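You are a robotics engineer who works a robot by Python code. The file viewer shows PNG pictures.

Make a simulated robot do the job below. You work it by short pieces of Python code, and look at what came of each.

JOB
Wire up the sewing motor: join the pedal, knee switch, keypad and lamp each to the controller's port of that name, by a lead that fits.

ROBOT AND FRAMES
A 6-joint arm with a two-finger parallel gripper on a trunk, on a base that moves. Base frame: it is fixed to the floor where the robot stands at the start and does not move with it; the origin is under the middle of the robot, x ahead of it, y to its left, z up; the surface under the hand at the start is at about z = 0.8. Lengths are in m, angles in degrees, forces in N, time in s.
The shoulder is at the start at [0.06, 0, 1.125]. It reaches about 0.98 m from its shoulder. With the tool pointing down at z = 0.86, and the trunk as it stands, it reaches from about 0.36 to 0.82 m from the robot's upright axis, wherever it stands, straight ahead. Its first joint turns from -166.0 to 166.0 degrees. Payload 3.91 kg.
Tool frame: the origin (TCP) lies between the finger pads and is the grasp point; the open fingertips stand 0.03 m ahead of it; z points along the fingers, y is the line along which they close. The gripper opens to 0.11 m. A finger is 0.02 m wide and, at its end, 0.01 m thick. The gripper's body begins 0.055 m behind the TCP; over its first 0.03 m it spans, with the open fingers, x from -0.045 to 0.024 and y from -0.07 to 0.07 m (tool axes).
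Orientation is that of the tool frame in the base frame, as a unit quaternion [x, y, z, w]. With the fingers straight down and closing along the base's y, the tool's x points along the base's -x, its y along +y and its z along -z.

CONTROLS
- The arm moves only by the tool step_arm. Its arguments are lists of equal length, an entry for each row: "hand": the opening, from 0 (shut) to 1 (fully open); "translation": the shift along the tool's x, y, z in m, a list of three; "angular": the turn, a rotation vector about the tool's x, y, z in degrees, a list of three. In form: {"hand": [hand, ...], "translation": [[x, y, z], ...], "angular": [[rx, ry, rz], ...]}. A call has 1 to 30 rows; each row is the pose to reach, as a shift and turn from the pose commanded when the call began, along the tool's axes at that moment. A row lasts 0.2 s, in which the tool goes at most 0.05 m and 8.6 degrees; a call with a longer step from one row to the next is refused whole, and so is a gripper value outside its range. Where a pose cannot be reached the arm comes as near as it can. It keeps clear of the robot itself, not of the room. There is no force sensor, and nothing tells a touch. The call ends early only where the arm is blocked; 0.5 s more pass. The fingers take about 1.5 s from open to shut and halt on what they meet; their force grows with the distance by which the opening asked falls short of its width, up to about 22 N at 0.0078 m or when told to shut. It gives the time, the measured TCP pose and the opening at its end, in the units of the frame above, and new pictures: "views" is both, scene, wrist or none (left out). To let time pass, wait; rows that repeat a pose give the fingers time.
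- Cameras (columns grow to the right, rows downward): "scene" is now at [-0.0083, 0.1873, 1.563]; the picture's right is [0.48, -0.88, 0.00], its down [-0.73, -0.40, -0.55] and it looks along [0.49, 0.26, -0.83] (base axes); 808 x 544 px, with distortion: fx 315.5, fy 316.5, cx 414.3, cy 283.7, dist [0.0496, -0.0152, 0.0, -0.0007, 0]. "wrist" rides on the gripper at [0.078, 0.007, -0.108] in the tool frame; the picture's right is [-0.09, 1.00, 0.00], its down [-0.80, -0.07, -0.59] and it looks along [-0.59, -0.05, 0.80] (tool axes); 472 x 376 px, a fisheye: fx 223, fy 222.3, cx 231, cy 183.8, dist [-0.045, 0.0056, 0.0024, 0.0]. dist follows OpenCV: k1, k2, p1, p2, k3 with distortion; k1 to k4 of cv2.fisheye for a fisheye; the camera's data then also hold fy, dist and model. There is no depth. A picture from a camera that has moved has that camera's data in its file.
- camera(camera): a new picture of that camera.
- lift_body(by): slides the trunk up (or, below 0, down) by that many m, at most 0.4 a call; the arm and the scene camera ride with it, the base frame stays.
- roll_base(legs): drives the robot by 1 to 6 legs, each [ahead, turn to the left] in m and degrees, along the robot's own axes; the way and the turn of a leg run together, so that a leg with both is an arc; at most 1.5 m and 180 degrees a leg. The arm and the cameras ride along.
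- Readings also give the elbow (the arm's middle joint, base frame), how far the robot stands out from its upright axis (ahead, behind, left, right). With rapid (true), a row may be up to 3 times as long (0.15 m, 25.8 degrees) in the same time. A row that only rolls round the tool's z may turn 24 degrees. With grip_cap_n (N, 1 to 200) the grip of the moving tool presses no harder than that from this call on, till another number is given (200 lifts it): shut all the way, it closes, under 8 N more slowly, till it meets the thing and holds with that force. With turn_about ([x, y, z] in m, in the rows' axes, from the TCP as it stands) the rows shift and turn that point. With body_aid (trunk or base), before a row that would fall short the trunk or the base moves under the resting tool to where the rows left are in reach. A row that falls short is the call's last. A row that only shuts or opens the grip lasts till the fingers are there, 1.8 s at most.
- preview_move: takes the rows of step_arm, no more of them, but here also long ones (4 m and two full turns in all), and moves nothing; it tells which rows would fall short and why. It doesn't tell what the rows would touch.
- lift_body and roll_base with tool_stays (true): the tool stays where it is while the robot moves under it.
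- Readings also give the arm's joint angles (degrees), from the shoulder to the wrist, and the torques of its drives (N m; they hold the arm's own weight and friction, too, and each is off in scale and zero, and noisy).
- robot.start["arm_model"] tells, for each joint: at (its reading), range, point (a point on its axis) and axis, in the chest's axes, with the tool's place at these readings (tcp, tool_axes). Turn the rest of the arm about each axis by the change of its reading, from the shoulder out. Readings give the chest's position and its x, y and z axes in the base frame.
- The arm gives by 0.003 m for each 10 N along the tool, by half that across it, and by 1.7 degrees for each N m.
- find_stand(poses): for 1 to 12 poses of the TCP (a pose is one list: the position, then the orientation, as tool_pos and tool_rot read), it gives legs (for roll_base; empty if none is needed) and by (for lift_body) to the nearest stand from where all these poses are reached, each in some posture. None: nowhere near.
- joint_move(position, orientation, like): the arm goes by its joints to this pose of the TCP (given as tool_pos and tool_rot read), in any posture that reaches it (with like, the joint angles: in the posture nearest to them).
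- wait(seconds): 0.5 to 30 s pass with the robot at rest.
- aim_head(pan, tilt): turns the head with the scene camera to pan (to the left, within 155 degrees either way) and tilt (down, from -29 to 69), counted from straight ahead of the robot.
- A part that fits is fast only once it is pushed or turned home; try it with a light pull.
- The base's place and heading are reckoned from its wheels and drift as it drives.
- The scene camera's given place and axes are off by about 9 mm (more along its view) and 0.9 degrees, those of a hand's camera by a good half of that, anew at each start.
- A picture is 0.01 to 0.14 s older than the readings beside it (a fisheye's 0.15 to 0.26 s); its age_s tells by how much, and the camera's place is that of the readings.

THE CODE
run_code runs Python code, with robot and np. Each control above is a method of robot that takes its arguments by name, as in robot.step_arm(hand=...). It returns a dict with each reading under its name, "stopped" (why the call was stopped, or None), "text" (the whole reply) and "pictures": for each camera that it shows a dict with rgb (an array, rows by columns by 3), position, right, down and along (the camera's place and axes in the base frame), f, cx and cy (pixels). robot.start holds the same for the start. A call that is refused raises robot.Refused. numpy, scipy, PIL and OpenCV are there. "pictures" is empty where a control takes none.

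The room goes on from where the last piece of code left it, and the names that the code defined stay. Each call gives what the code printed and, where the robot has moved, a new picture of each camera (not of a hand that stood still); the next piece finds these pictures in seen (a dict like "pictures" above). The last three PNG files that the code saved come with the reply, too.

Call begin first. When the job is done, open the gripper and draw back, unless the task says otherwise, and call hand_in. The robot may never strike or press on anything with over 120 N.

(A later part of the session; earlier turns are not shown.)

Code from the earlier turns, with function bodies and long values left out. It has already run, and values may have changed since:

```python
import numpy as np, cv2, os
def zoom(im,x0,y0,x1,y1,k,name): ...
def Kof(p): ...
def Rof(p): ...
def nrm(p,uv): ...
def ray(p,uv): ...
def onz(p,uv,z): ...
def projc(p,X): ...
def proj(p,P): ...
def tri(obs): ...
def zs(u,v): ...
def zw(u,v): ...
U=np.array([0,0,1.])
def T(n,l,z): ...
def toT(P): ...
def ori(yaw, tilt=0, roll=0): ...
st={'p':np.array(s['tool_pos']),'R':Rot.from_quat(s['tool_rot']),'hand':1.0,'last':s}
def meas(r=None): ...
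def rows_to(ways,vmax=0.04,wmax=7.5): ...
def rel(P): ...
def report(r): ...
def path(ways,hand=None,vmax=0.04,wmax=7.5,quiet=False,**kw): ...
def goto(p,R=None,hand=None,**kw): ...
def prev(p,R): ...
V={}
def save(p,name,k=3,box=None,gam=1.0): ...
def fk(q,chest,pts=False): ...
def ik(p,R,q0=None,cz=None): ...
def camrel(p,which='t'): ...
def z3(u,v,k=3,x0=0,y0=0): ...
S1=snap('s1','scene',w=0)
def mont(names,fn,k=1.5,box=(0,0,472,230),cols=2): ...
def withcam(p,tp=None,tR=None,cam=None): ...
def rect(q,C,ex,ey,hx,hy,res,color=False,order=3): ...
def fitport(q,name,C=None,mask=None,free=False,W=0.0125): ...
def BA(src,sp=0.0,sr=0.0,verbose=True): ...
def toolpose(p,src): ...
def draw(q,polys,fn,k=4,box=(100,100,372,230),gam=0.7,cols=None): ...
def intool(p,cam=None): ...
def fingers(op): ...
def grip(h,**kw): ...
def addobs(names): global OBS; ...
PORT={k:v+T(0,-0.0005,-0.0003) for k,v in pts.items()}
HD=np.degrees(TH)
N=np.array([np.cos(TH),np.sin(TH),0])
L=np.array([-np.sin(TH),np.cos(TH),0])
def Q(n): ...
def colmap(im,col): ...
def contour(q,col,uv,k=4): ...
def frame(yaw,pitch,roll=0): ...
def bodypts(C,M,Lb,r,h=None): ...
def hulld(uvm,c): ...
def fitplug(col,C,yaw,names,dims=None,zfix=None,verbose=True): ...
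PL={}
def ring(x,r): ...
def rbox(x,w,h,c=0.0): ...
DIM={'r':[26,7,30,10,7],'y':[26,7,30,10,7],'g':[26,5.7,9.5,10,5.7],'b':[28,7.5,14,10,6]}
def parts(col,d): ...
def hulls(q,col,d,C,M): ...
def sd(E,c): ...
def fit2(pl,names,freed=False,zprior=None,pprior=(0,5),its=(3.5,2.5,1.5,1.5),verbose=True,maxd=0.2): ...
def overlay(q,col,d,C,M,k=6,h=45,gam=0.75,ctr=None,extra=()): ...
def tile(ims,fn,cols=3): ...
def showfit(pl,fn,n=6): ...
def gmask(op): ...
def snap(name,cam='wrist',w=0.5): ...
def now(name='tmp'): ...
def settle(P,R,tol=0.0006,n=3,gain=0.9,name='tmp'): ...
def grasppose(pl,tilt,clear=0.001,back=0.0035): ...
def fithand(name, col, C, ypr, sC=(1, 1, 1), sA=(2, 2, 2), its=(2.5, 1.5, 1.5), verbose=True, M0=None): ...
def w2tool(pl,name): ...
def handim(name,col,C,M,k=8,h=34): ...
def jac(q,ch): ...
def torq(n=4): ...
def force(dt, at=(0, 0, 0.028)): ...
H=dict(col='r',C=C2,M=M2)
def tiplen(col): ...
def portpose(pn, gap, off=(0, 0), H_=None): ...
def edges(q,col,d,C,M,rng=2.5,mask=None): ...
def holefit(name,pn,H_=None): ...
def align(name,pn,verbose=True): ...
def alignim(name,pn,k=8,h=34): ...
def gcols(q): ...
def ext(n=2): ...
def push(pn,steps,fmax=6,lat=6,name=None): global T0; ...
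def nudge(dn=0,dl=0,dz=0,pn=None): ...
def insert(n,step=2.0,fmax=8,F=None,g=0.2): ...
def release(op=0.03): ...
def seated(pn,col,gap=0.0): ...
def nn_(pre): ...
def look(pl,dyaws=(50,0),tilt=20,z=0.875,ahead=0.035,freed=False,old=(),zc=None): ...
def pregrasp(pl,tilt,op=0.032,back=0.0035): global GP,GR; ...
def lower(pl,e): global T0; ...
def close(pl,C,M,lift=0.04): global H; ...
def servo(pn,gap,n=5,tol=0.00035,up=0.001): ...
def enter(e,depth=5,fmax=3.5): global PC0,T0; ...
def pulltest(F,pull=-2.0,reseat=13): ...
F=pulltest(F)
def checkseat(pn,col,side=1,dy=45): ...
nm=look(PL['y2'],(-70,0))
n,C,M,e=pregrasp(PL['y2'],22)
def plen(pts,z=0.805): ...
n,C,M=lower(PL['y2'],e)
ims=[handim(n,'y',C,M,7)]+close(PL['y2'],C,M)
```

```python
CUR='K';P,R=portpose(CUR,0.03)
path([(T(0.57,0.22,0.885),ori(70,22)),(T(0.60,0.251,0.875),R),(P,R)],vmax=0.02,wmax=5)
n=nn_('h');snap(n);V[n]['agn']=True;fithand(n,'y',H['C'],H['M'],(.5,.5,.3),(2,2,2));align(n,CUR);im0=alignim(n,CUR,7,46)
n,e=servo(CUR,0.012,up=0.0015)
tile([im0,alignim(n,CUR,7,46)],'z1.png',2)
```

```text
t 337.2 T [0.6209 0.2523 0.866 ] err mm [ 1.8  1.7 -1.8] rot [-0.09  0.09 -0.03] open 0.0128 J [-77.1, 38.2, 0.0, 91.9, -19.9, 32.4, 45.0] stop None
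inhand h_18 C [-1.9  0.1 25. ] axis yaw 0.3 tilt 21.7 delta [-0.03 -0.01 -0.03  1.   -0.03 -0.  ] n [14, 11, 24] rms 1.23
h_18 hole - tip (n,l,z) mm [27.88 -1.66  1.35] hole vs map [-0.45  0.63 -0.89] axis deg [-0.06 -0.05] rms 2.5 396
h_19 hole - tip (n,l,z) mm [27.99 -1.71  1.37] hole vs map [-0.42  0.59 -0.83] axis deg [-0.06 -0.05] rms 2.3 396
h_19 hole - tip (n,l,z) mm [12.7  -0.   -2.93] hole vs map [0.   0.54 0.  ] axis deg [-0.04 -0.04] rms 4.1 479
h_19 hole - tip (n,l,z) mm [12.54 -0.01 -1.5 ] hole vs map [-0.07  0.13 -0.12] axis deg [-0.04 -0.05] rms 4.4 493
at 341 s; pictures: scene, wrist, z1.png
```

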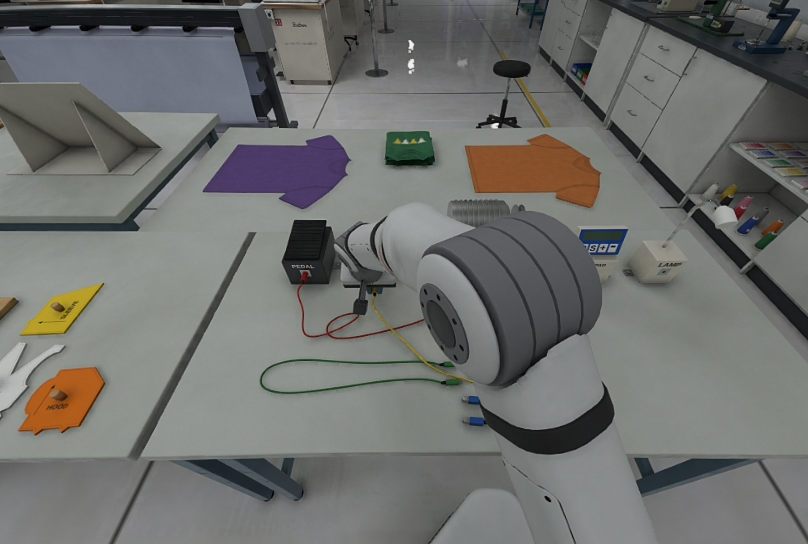

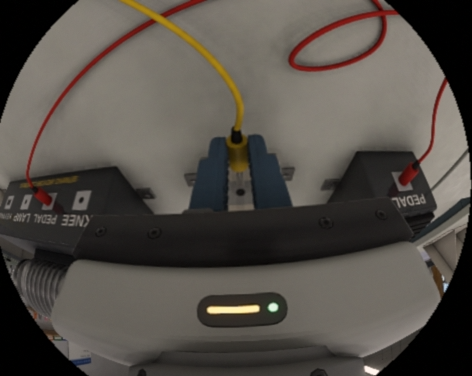

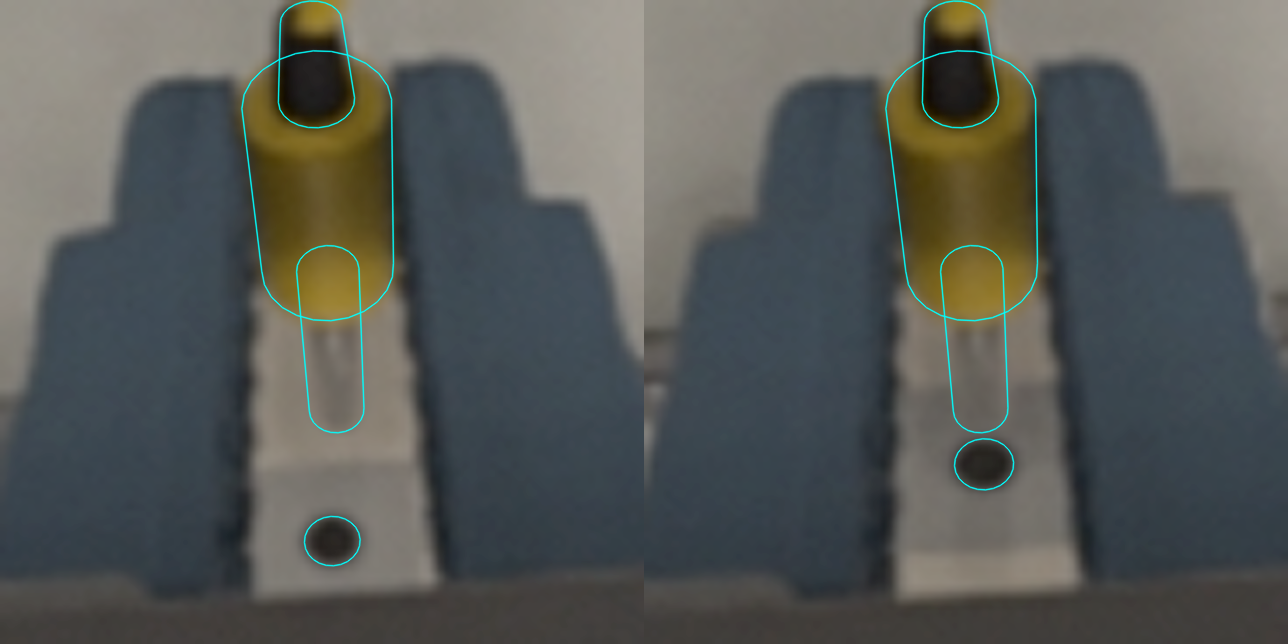

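```python
X,er=tri([(Q('r15'),(55,199)),(Q('a0'),z3(1145,497)),(Q('a14'),z3(1340-708,665-345,1.5))]);print(toT(X),er)
def circ(c,r): return [c+r*(np.cos(t)*N+np.sin(t)*L) for t in np.linspace(0,2*np.pi,25)]
c=T(toT(X)[0],0.251,X[2])
Pe,Re=portpose('K',-0.030)
body=[Pe+Re.apply([x,y,-0.055]) for x,y in((-.045,-.07),(-.045,.07),(.024,.07),(.024,-.07),(-.045,-.07))]
print(toT(np.array(body)))
a=draw(Q('r15'),[circ(c,0.028),circ(c-U*.01,0.028)],None,5,(0,60,140,240));b=draw(Q('a0'),[circ(c,0.028),circ(c-U*.01,0.028)],None,5,(310,60,450,240))
tile([a,b],'z1.png',2)
```

```text
[0.7431 0.2523 0.9086] [array([-0. ,  1.8]), array([0.2, 0.6]), array([-0.8, -1.5])]
[[0.7015 0.1808 0.9354]
 [0.6997 0.3208 0.9356]
 [0.6356 0.32   0.9102]
 [0.6374 0.18   0.91  ]
 [0.7015 0.1808 0.9354]]
at 341 s; pictures: z1.png
```

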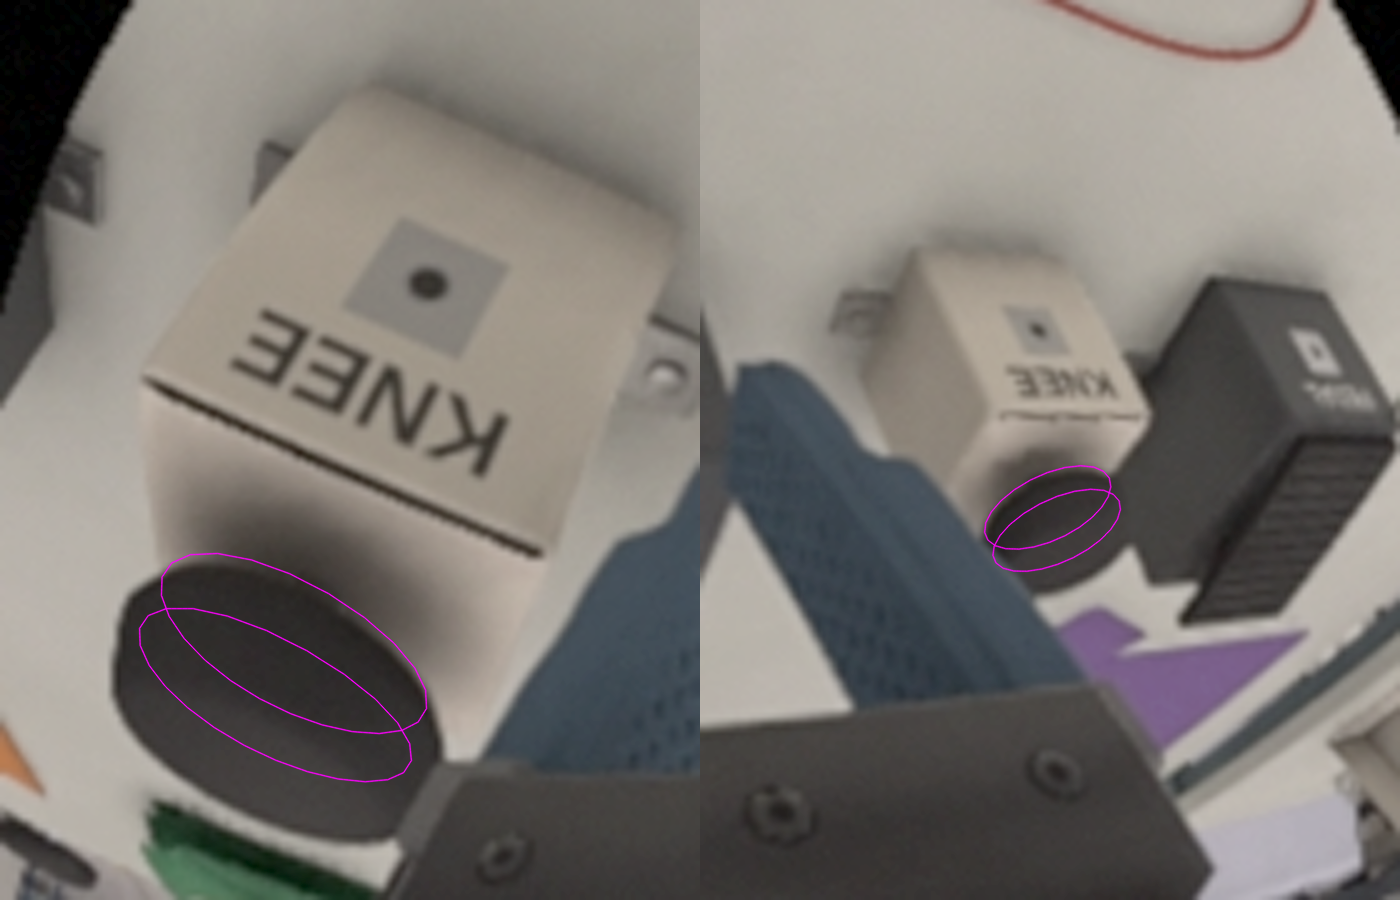

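```python
F=enter(e)
if F[0]<2.5:
    F=insert(10,2.0,13,F,g=0.15)
    F=insert(14,1.0,19,F,g=0.1)
n2=nn_('h');snap(n2);tile([alignim(n2,CUR,9,46)],'z1.png',1)
```

```text
cmd [ 7.5 -0.   0. ] tip-port [-6.7 -0.1  0.9] F [ 0.1  0.1 -0.1]
cmd [10.5  0.   0. ] tip-port [-3.5 -0.4  0.3] F [ 0.2  0.1 -0.3]
cmd [11.8  0.   0. ] tip-port [-0.3  0.5  0.2] F [0.1 0.  0. ]
cmd [13.  0.  0.] tip-port [-0.5  0.7  1.4] F [ 0.4  0.4 -0.1]
cmd [14.3  0.   0. ] tip-port [1.7 0.2 2.2] F [ 0.9  0.8 -1.1]
cmd [15.5 -0.2  0.3] tip-port [ 2.  -0.2  1.9] F [ 0.5 -1.5 -1. ]
cmd [16.8  0.2  0.5] tip-port [ 3.6 -0.5  1.4] F [ 0.6 -0.6 -1.1]
cmd [18.8  0.2  0.7] tip-port [ 6.3 -0.5  2.1] F [-0.2 -0.1 -0.7]
cmd [20.8  0.2  0.8] tip-port [7.2 0.1 0.7] F [ 1.4  0.2 -0.3]
cmd [22.8  0.2  0.8] tip-port [ 9.2 -0.1  2.1] F [ 3.1 -0.3  0.7]
cmd [24.8  0.2  0.7] tip-port [9.9 0.6 2.3] F [ 4.3  1.7 -0.7]
cmd [26.8 -0.   0.8] tip-port [11.8 -0.1  2. ] F [3.4 1.7 1.1]
cmd [28.8 -0.3  0.6] tip-port [14.1  0.2  2.7] F [3.  0.1 1.3]
cmd [30.8 -0.3  0.4] tip-port [15.1  0.1  1.7] F [ 4.9 -0.2  0.7]
cmd [32.8 -0.3  0.3] tip-port [16.2  0.1  1.7] F [7.4 0.1 0.2]
cmd [34.8 -0.3  0.3] tip-port [17.5 -1.   2.1] F [10.6  0.4 -1.4]
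cmd [36.8 -0.3  0.5] tip-port [20.   0.1  1.7] F [ 9.7  0.6 -0.9]
cmd [37.8 -0.3  0.6] tip-port [21.1 -0.5  3.3] F [10.2  0.6  0.4]
cmd [38.8 -0.4  0.6] tip-port [21.3 -0.5  3.3] F [10.2  0.6  0.3]
cmd [39.8 -0.4  0.6] tip-port [23.   0.   2.1] F [ 9.7  0.8 -0.8]
cmd [40.8 -0.5  0.7] tip-port [23.3  0.   2.4] F [ 9.5  0.6 -0.7]
cmd [41.8 -0.6  0.8] tip-port [24.1  0.4  1.8] F [ 9.9 -1.1 -0.9]
cmd [42.8 -0.5  0.9] tip-port [26.  -0.4  2.6] F [ 9.7  0.5 -0.8]
cmd [43.8 -0.5  0.9] tip-port [27.5 -0.2  1.9] F [10.3  0.7  0.8]
cmd [44.8 -0.5  0.9] tip-port [28.1  0.   1.6] F [10.5  0.6  0.7]
cmd [45.8 -0.6  0.8] tip-port [27.9  0.3  1.7] F [12.7 -1.4  0.7]
cmd [46.8 -0.5  0.7] tip-port [28.1  0.4  2. ] F [15.4  0.5  0.1]
cmd [47.8 -0.5  0.7] tip-port [28.2  0.3  2.1] F [18.   0.7 -0.1]
cmd [48.8 -0.5  0.7] tip-port [27.6  0.   2. ] F [20.6  0.7 -0.4]
at 388 s; pictures: scene, wrist, z1.png
```

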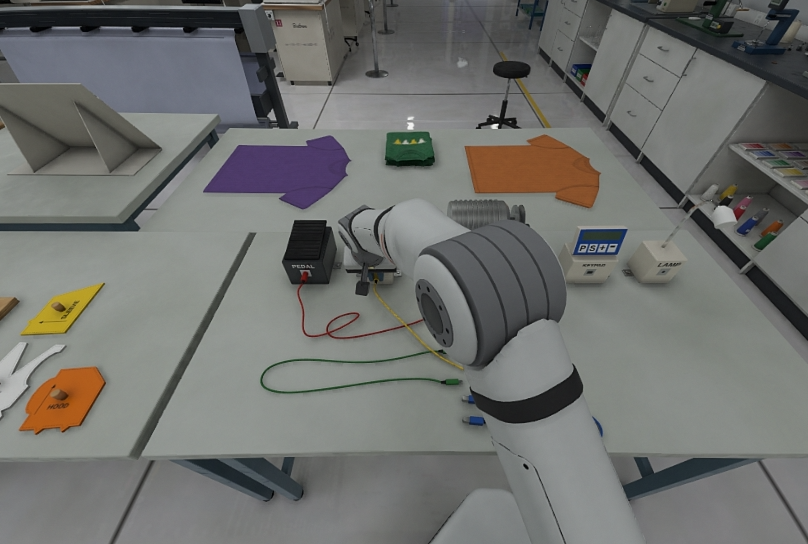

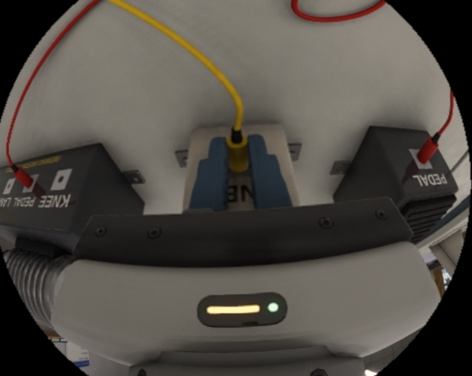

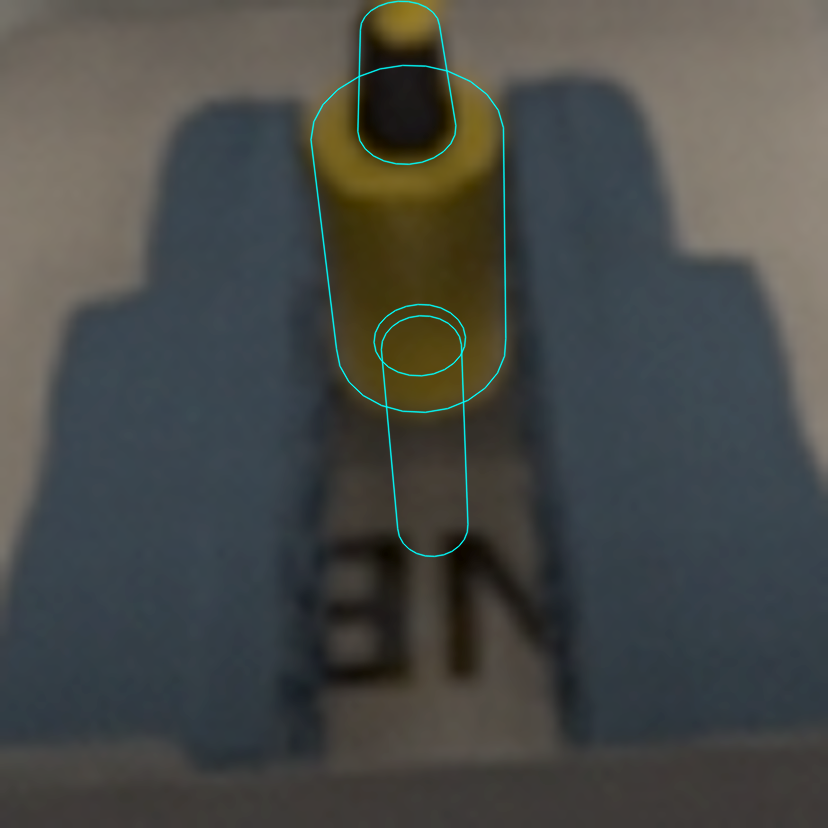

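```python
F=pulltest(F)
release()
tile(checkseat('K','y'),'z1.png',2)
goto(T(0.58,0.05,0.97),ori(HD,5));n=nn_('o');p=snap(n);save(p,'z2.png',3,(0,0,472,230))
```

```text
cmd [45.8 -0.5  0.7] tip-port [28.5  0.6  1.8] F [13.2 -1.3 -0.8]
cmd [42.8 -0.3  0.7] tip-port [27.9 -0.1  1.5] F [ 5.7 -1.3 -0.1]
cmd [40.4 -0.1  0.7] tip-port [28.6 -0.6  2. ] F [-2.1 -2.1  1.8]
cmd [43.4 -0.1  0.7] tip-port [28.3 -0.6  2.1] F [ 5.9 -0.2  1.1]
cmd [45.7 -0.1  0.7] tip-port [28.3 -0.6  1.9] F [13.3 -0.1  0.3]
cmd [42.1 -0.1  0.7] tip-port [28.3 -0.9  2.1] F [ 3.3 -0.1  1.7]
t 401.0 T [0.6471 0.2507 0.9201] err mm [-0.   1.9 -0.3] rot [-0.1  -0.28 -0.14] open 0.0296 J [-75.6, 37.1, 0.0, 84.6, -15.9, 40.1, 38.8] stop None
t 405.3 T [0.5807 0.0522 0.9694] err mm [ 0.7  2.2 -0.6] rot [-0.18 -0.04 -0.02] open 0.11 J [-57.1, 23.2, 0.0, 97.2, -1.2, 54.6, 11.0] stop None
at 406 s; pictures: scene, wrist, z1.png, z2.png
```

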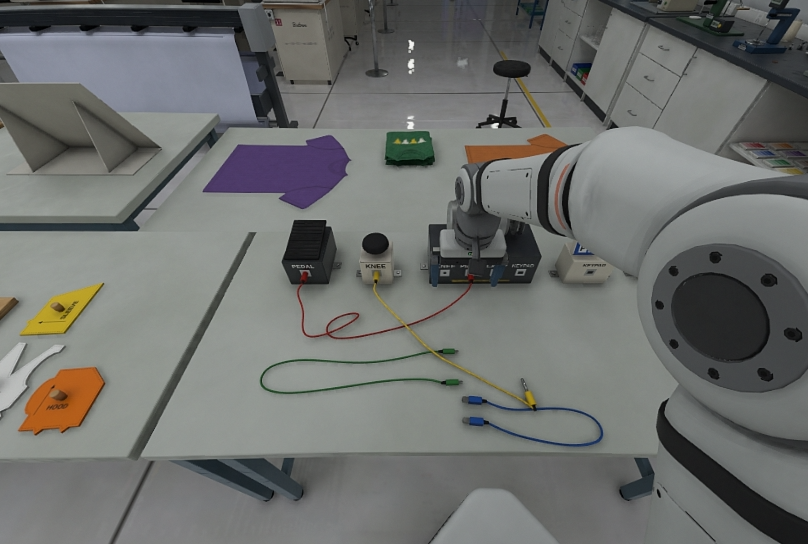

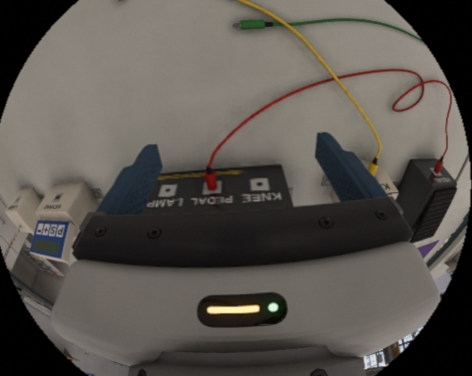

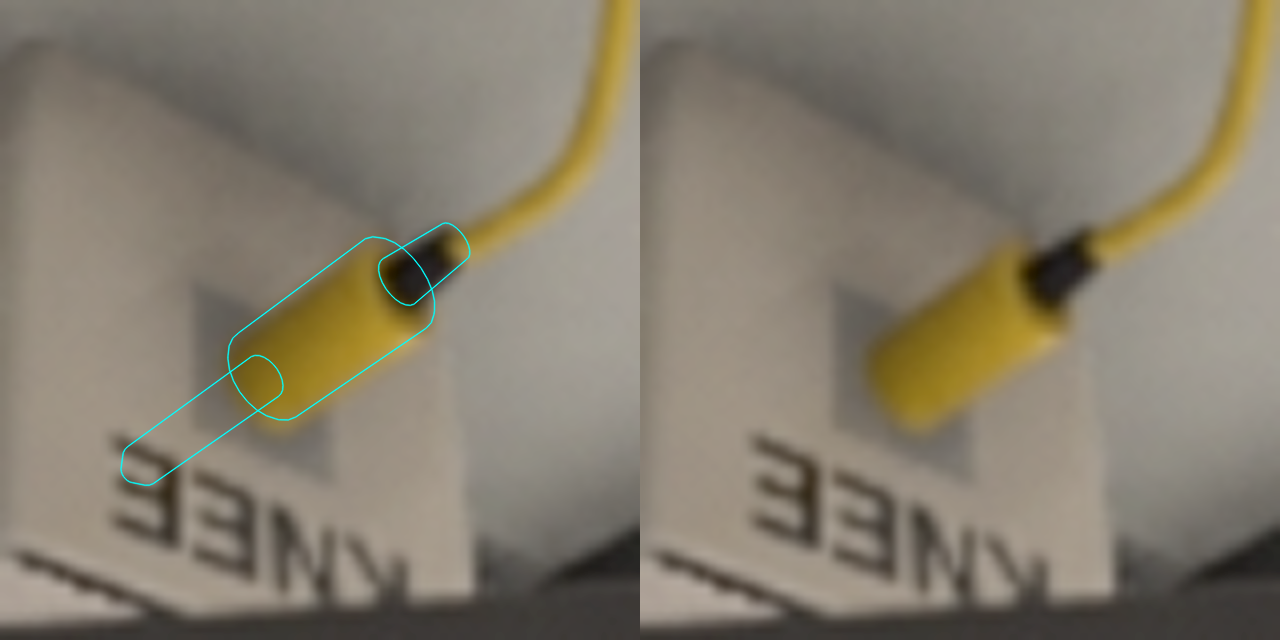

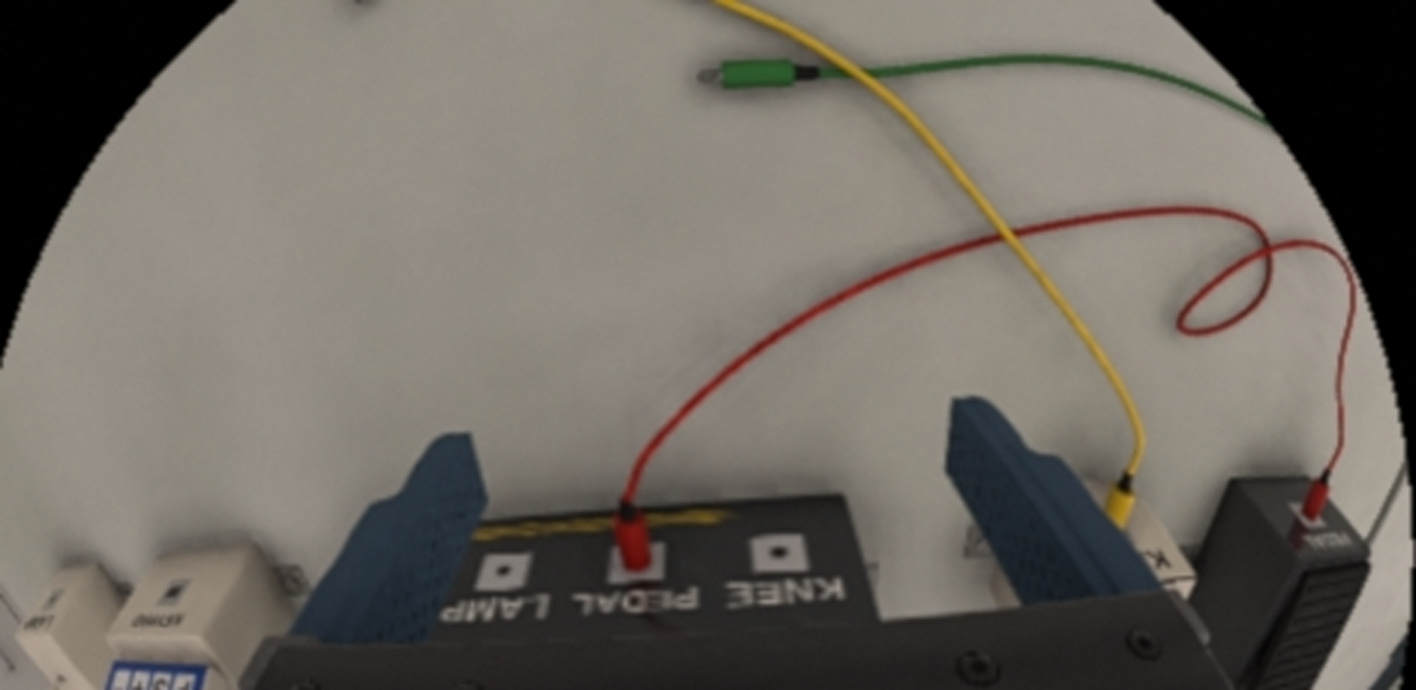

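```python
S2=seen['scene'];save(S2,'z1.png',6,(420,330,620,455))
c=onz(S2,(529.5,397.5),0.81)[0];t=onz(S2,(521.5,379),0.81)[0];print(toT(c),toT(t));yw=np.degrees(np.arctan2(*(t-c)[[1,0]]));print(yw)
y1=dict(col='y',C=c,yaw=yw,pitch=0,dims=DIM['y'])
for cz in [0.976,0.92,0.87,0.82]:
    for tl in [15,22]:
        P,R=grasppose(y1,tl);print(cz,tl,ik(P,R,[-45,10,0,130,0,20,0],cz),ik(P+U*.05,R,[-45,10,0,130,0,20,0],cz))
```

```text
[ 0.3961 -0.0736  0.81  ] [ 0.4344 -0.0674  0.81  ]
55.89456900097618
0.976 15 (array([-39.,  12.,   0., 145.,  27.,   9., -43.]), np.float64(0.0)) (array([-39.,   4.,   0., 143.,  13.,  19., -29.]), np.float64(0.0))
0.976 22 (array([-37.,  12.,   0., 147.,  68.,   7., -85.]), np.float64(0.058)) (array([-37.,   2.,   0., 147.,  33.,  12., -50.]), np.float64(0.012))
0.92 15 (array([-39.,   3.,   0., 143.,  12.,  20., -28.]), np.float64(0.0)) (array([-39.,  -4.,   0., 139.,   9.,  30., -24.]), np.float64(0.0))
0.92 22 (array([-37.,   1.,   0., 147.,  32.,  13., -48.]), np.float64(0.005)) (array([-37.,  -6.,   0., 144.,  18.,  23., -34.]), np.float64(0.0))
0.87 15 (array([-39.,  -4.,   0., 139.,   9.,  30., -24.]), np.float64(0.0)) (array([-39.,  -9.,   0., 135.,   7.,  40., -22.]), np.float64(0.0))
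0.87 22 (array([-37.,  -6.,   0., 144.,  18.,  23., -34.]), np.float64(0.0)) (array([-37., -12.,   0., 139.,  13.,  32., -28.]), np.float64(0.0))
0.82 15 (array([-39.,  -9.,   0., 135.,   7.,  40., -22.]), np.float64(0.0)) (array([-39., -12.,   0., 130.,   6.,  49., -20.]), np.float64(0.0))
0.82 22 (array([-37., -12.,   0., 139.,  13.,  32., -28.]), np.float64(0.0)) (array([-37., -16.,   0., 134.,  10.,  42., -25.]), np.float64(0.0))
at 406 s; pictures: z1.png
```

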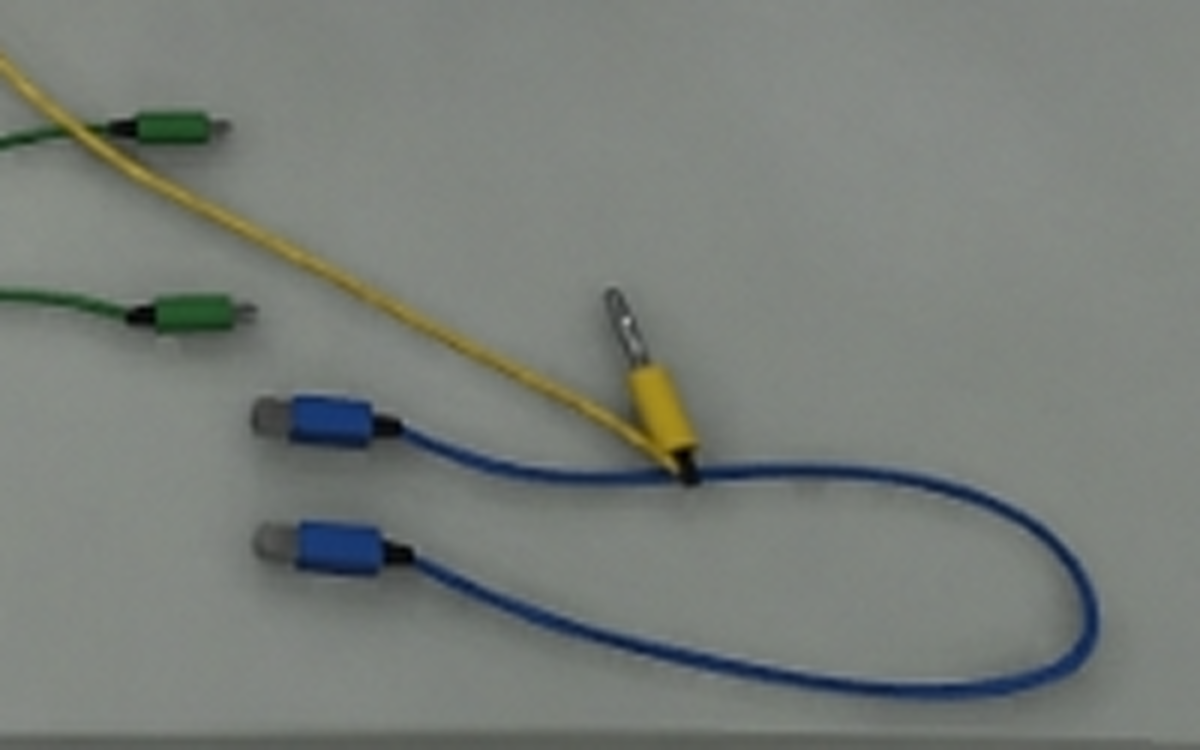

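```python
nm=[]
for P,R in [(T(0.46,-0.07,0.89),ori(56,5)),(T(0.41,-0.13,0.885),ori(-20,10))]:
    print(ik(P,R));goto(P,R);n=nn_('v');snap(n);nm.append(n)
y1=fit2(y1,nm,zprior=(0.8097,0.001),pprior=(0,4),its=(7,5,3.5,2.5,1.5,1.5));showfit(y1,'z1.png')
```

```text
(array([-43.,  15.,   0., 126.,   2.,  35., -15.]), np.float64(0.0))
t 407.2 T [ 0.4604 -0.0708  0.8868] err mm [ 0.4 -0.8 -3.2] rot [0.37 0.18 0.02] open 0.11 J [-42.5, 14.7, 0.0, 125.8, 2.5, 34.7, -15.4] stop None
(array([-38.,  11.,   0., 133., -16.,  32.,  72.]), np.float64(0.0))
t 410.3 T [ 0.4118 -0.1291  0.8856] err mm [1.8 0.9 0.6] rot [ 0.22 -0.17 -0.21] open 0.11 J [-38.2, 10.4, 0.0, 133.2, -15.7, 31.9, 71.4] stop None
y [ 0.396  -0.0743  0.8116] ypr [56.5 -1.2  0. ] dims [25.35  6.7  29.4   9.8   7.  ] rms 1.1 ['v_23', 'v_24'] shift 0.7
at 411 s; pictures: scene, wrist, z1.png
```

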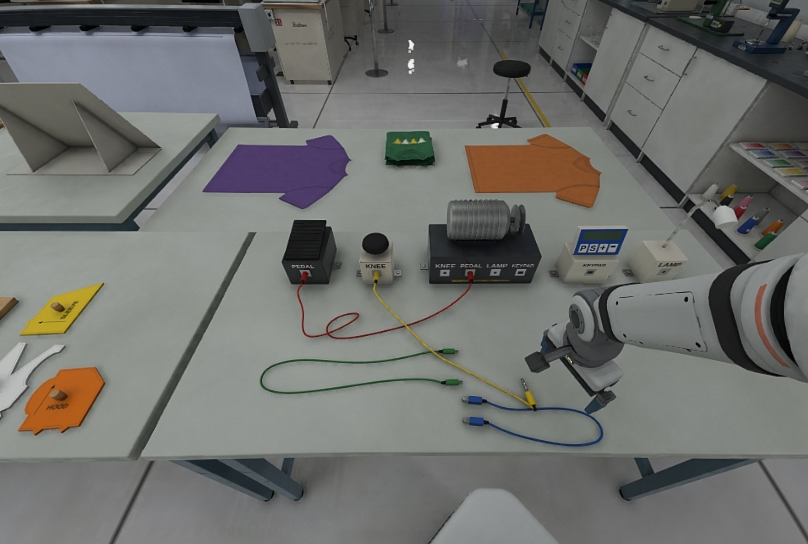

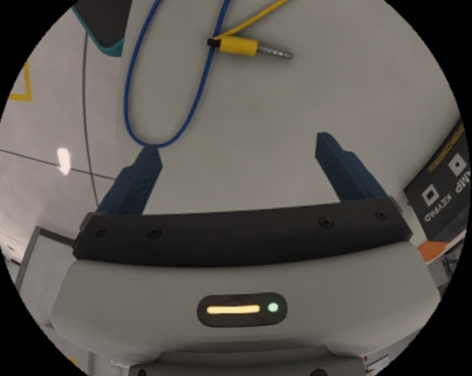

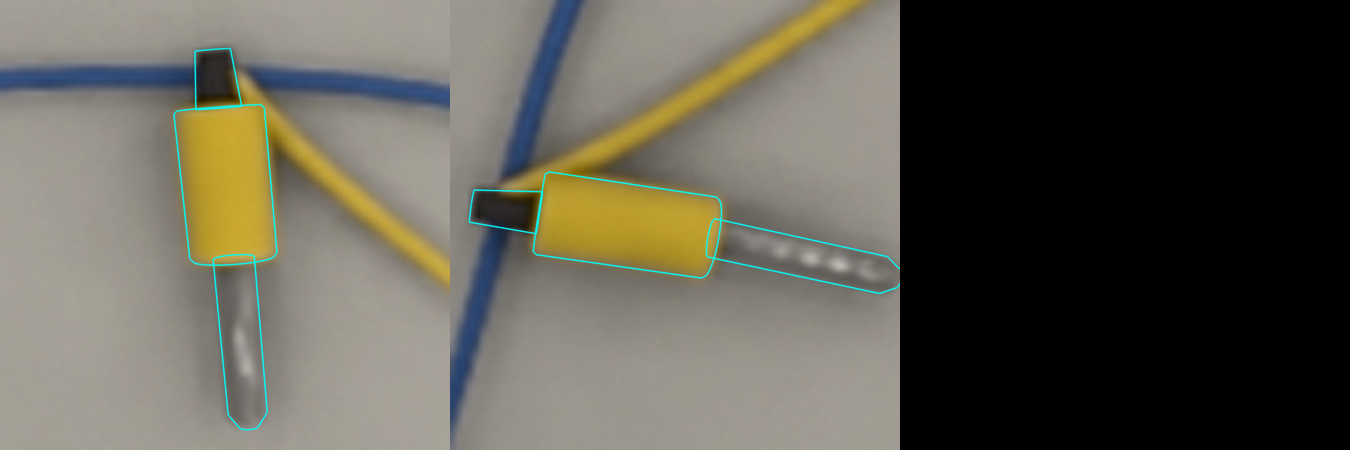

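```python
d=frame(y1['yaw'],0)[:,0];P=y1['C']+d*0.0245;P[2]=0.8328;R=ori(y1['yaw'],4)
print(ik(P,R,[-40,15,0,130,0,30,-15]))
goto(P+U*0.05,R,hand=0.022/0.11);grip(0.022/0.11);goto(P+U*0.015,R,vmax=0.012);n=nn_('g');snap(n)
C,M=w2tool(y1,n);C,M=fithand(n,'y',C,M,(1,1,.7),(1,.2,.5),its=(3.5,2.5,1.5,1.5))
T0=ext(2);goto(st['p']-U*0.015+st['R'].apply([0,C[1],0]),vmax=0.005);print(force(ext(2)-T0))
grip(0.010/0.11);grip(0);p=snap(nn_('g'));print(p['open']);save(p,'z1.png',5,(150,70,330,220),0.75)
goto(st['p']+U*0.03+N*0.01,vmax=0.01);p=snap(nn_('g'));print(p['open']);save(p,'z2.png',5,(150,70,330,220),0.75)
```

```text
(array([-42.,  18.,   0., 134.,   2.,  24., -16.]), np.float64(0.0))
t 413.3 T [ 0.423  -0.0684  0.8832] err mm [2.8 1.8 0.4] rot [-0.32 -0.05  0.14] open 0.0219 J [-42.6, 11.3, 0.0, 131.9, 1.3, 32.8, -15.1] stop None
t 414.7 T [ 0.4208 -0.0664  0.8474] err mm [ 0.7  3.8 -0.4] rot [-0.21 -0.08 -0.01] open 0.0219 J [-42.7, 15.8, 0.0, 133.6, 1.6, 26.7, -15.1] stop None
inhand g_25 C [28.8 -1.3 36.1] axis yaw -0.1 tilt 5.2 delta [-0.47  1.2  -1.45 -0.11  0.1   0.  ] n [60, 24, 32] rms 1.01
t 417.3 T [ 0.4206 -0.0703  0.8326] err mm [ 0.2  1.1 -0.2] rot [-0.21 -0.08 -0.01] open 0.0219 J [-42.3, 17.8, 0.0, 134.0, 1.8, 24.3, -15.6] stop None
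[-0.1521 -0.2099  0.6177]
0.0051
t 421.1 T [ 0.4319 -0.069   0.8608] err mm [ 1.6  2.5 -2. ] rot [-0.21 -0.08 -0.01] open 0.0051 J [-42.6, 14.9, 0.0, 131.2, 1.5, 29.9, -15.0] stop None
0.0051
at 422 s; pictures: scene, wrist, z1.png, z2.png
```

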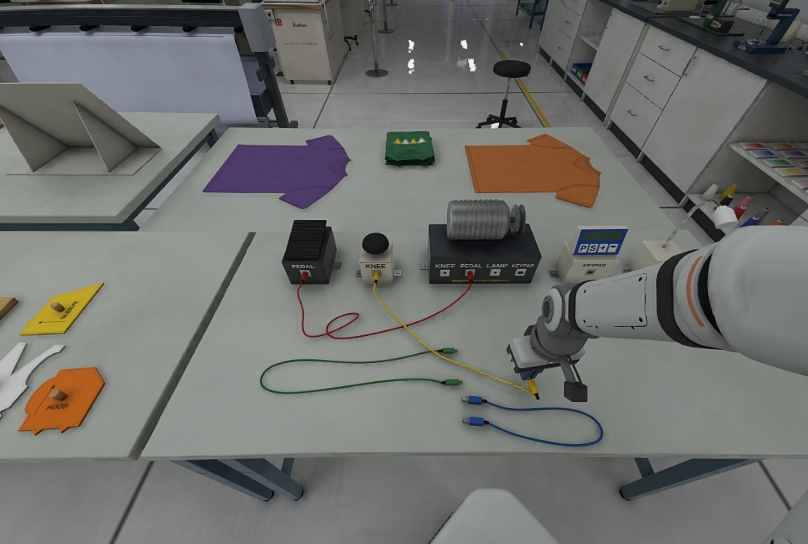

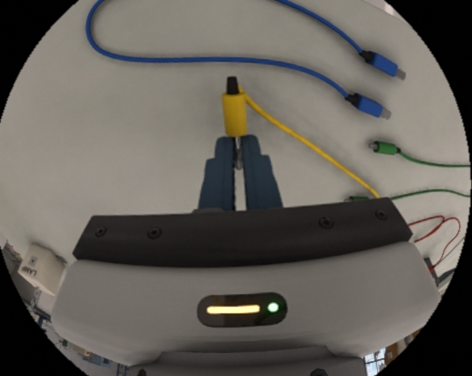

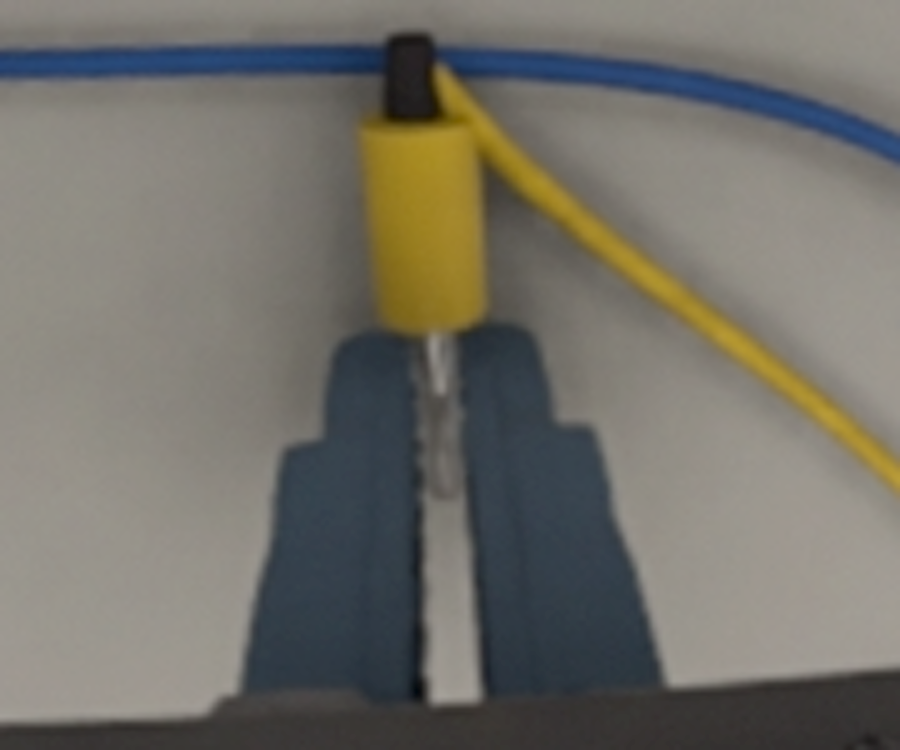

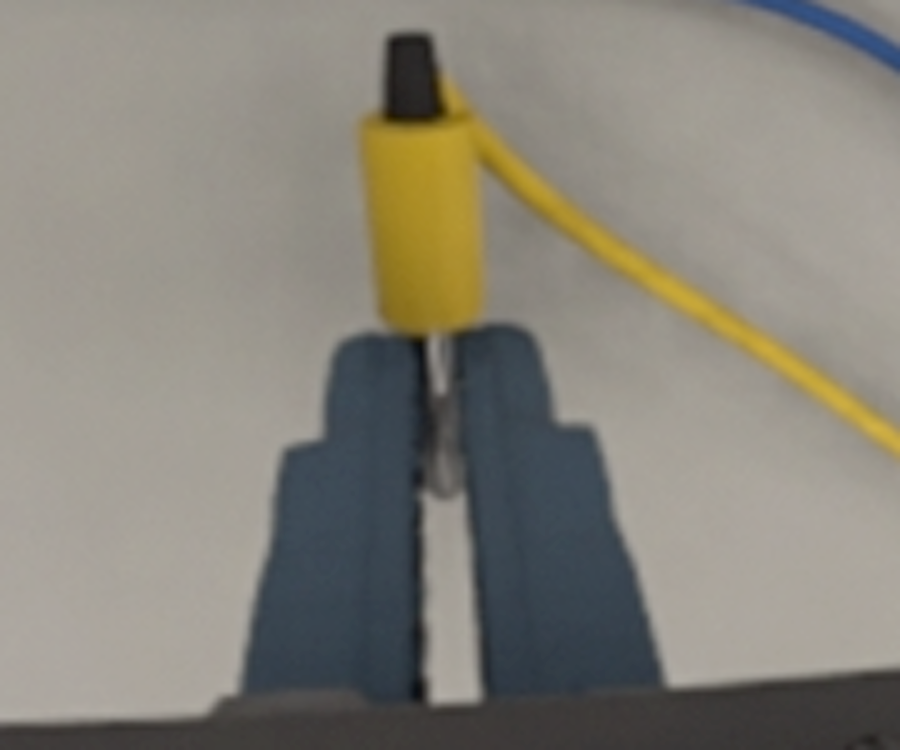

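```python
R=ori(-35,4)
path([(T(0.47,-0.08,0.863),ori(15,4)),(T(0.50,-0.11,0.86),R),(T(0.505,-0.145,0.845),R),(T(0.505,-0.15,0.836),R)],vmax=0.015,wmax=5)
T0=ext(3)
for i in range(8):
    goto(st['p']-U*0.0008,quiet=True);F=force(ext(2)-T0);print(st['p'][2].round(4),F.round(1))
    if F[2]<-0.9: break
a,Ra=now();y1=dict(col='y',C=a+Ra.apply([0.0288,0,0.021]),yaw=-35,pitch=0,dims=DIM['y']);y1['C'][2]=0.8097
goto(st['p']+U*0.0006,quiet=True)
grip(0.010/0.11);grip(0.028/0.11);goto(st['p']+U*0.045,vmax=0.012,quiet=True);grip(1.0)
nm=look(y1,(65,0));y1=fit2(y1,nm,zprior=(0.8097,0.0003),pprior=(0,1),its=(6,3.5,2.5,1.5,1.5));showfit(y1,'z1.png')
```

```text
t 426.5 T [ 0.5072 -0.1494  0.8367] err mm [2.2 0.6 0.7] rot [0.11 0.13 0.3 ] open 0.0051 J [-35.6, 27.6, 0.0, 115.2, -6.4, 36.2, 75.5] stop None
0.8352 [-0. -0.  0.]
0.8344 [-0.1 -0.1  0. ]
0.8336 [-0.   0.1 -0. ]
0.8328 [ 0.  -0.1 -0.6]
0.832 [-1.  -0.2 -2.7]
y [ 0.5039 -0.1225  0.8095] ypr [-34.8  -0.5   0. ] dims [25.35  6.71 29.4   9.8   7.  ] rms 1.18 ['v_28', 'v_29'] shift 1.1
at 446 s; pictures: scene, wrist, z1.png
```

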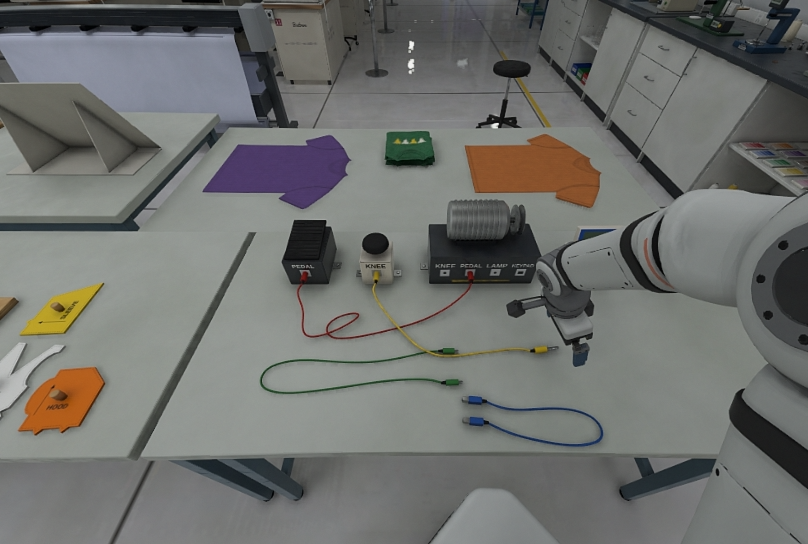

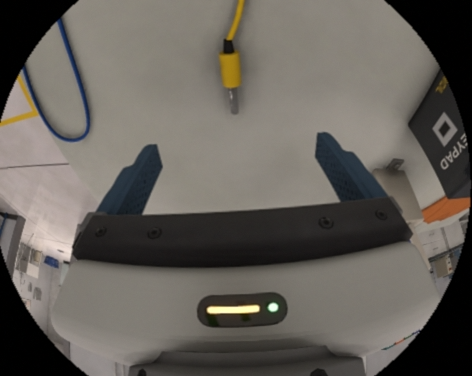

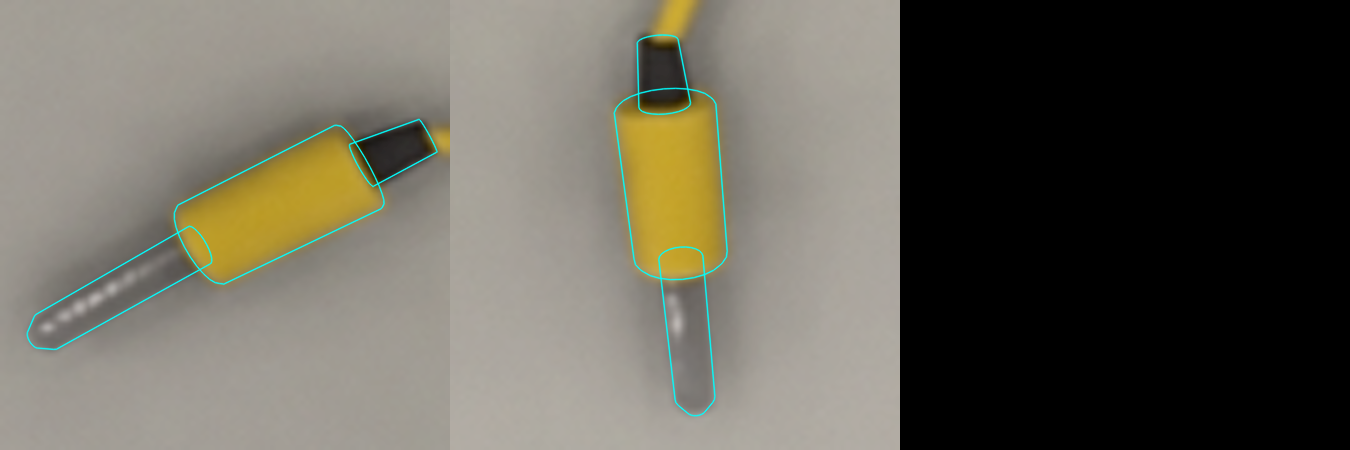

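```python
y1['pitch']=0
n,C,M,e=pregrasp(y1,22)
n,C,M=lower(y1,e)
ims=[handim(n,'y',C,M,7)]+close(y1,C,M);tile(ims,'z1.png')
CUR='cK';P,R=portpose(CUR,0.03)
path([(T(0.54,-0.04,0.915),ori(5,22)),(T(0.60,0.07,0.915),R),(T(0.612,0.077,0.885),R),(P,R)],vmax=0.018,wmax=5)
n=nn_('h');snap(n);V[n]['agn']=True;fithand(n,'y',H['C'],H['M'],(.5,.5,.3),(2,2,2));align(n,CUR);im0=alignim(n,CUR,7,46)
n,e=servo(CUR,0.012,up=0.0017)
tile([im0,alignim(n,CUR,7,46)],'z2.png',2)
```

```text
predicted [ 2.  -2.7 39.6]
inhand g_30 C [ 3.4 -1.6 39.2] axis yaw -0.3 tilt 22.0 delta [-1.43  1.04 -0.16 -0.24  0.01 -0.  ] n [63, 8, 26] rms 0.88
correction [-1.6 -0.4  0.6]
  z 0.8342 [ 0.3 -0.2 -0.4]
  z 0.8335 [-0.   0.  -0.1]
  z 0.8328 [ 0.1 -0.1 -0.3]
  z 0.8321 [ 0.  -0.3 -0.5]
  z 0.8314 [ 0.  -0.2 -0.5]
  z 0.8307 [ 0.4  0.1 -2.9]
predicted [-4.2 -0.5 25.5]
inhand g_31 C [-2.7 -0.1 25.6] axis yaw -0.2 tilt 21.9 delta [-1.35  0.46 -0.64 -0.2   0.01 -0.  ] n [61, 7, 27] rms 0.98
opening 0.0126
inhand g_32 C [-3.1  0.  25.9] axis yaw -0.4 tilt 21.8 delta [ 0.47  0.04 -0.1  -0.22  0.15  0.  ] n [11, 7, 22] rms 1.4
opening 0.0129
inhand g_33 C [-3.3  0.1 26. ] axis yaw -0.2 tilt 21.8 delta [ 0.27  0.1   0.02  0.25 -0.03 -0.  ] n [16, 12, 29] rms 1.23
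t 469.0 T [0.6196 0.0777 0.869 ] err mm [2.3 1.2 0.5] rot [ 0.06 -0.34  0.23] open 0.0129 J [-60.4, 30.3, 0.0, 106.5, -13.4, 22.3, 24.8] stop None
inhand h_34 C [-3.8 -0.  26. ] axis yaw -0.4 tilt 19.3 delta [ 0.46 -0.13  0.18 -0.21  2.5  -0.  ] n [7, 10, 26] rms 0.92
h_34 hole - tip (n,l,z) mm [27.69 -2.2  -0.23] hole vs map [-0.07 -0.18 -0.13] axis deg [0.17 0.3 ] rms 4.0 421
h_35 hole - tip (n,l,z) mm [27.68 -2.2  -0.35] hole vs map [-0.07 -0.18 -0.14] axis deg [0.17 0.3 ] rms 3.9 422
h_35 hole - tip (n,l,z) mm [13.09  0.12 -1.53] hole vs map [0.05 0.38 0.08] axis deg [0.16 0.26] rms 5.1 496
at 471 s; pictures: scene, wrist, z1.png, z2.png
```

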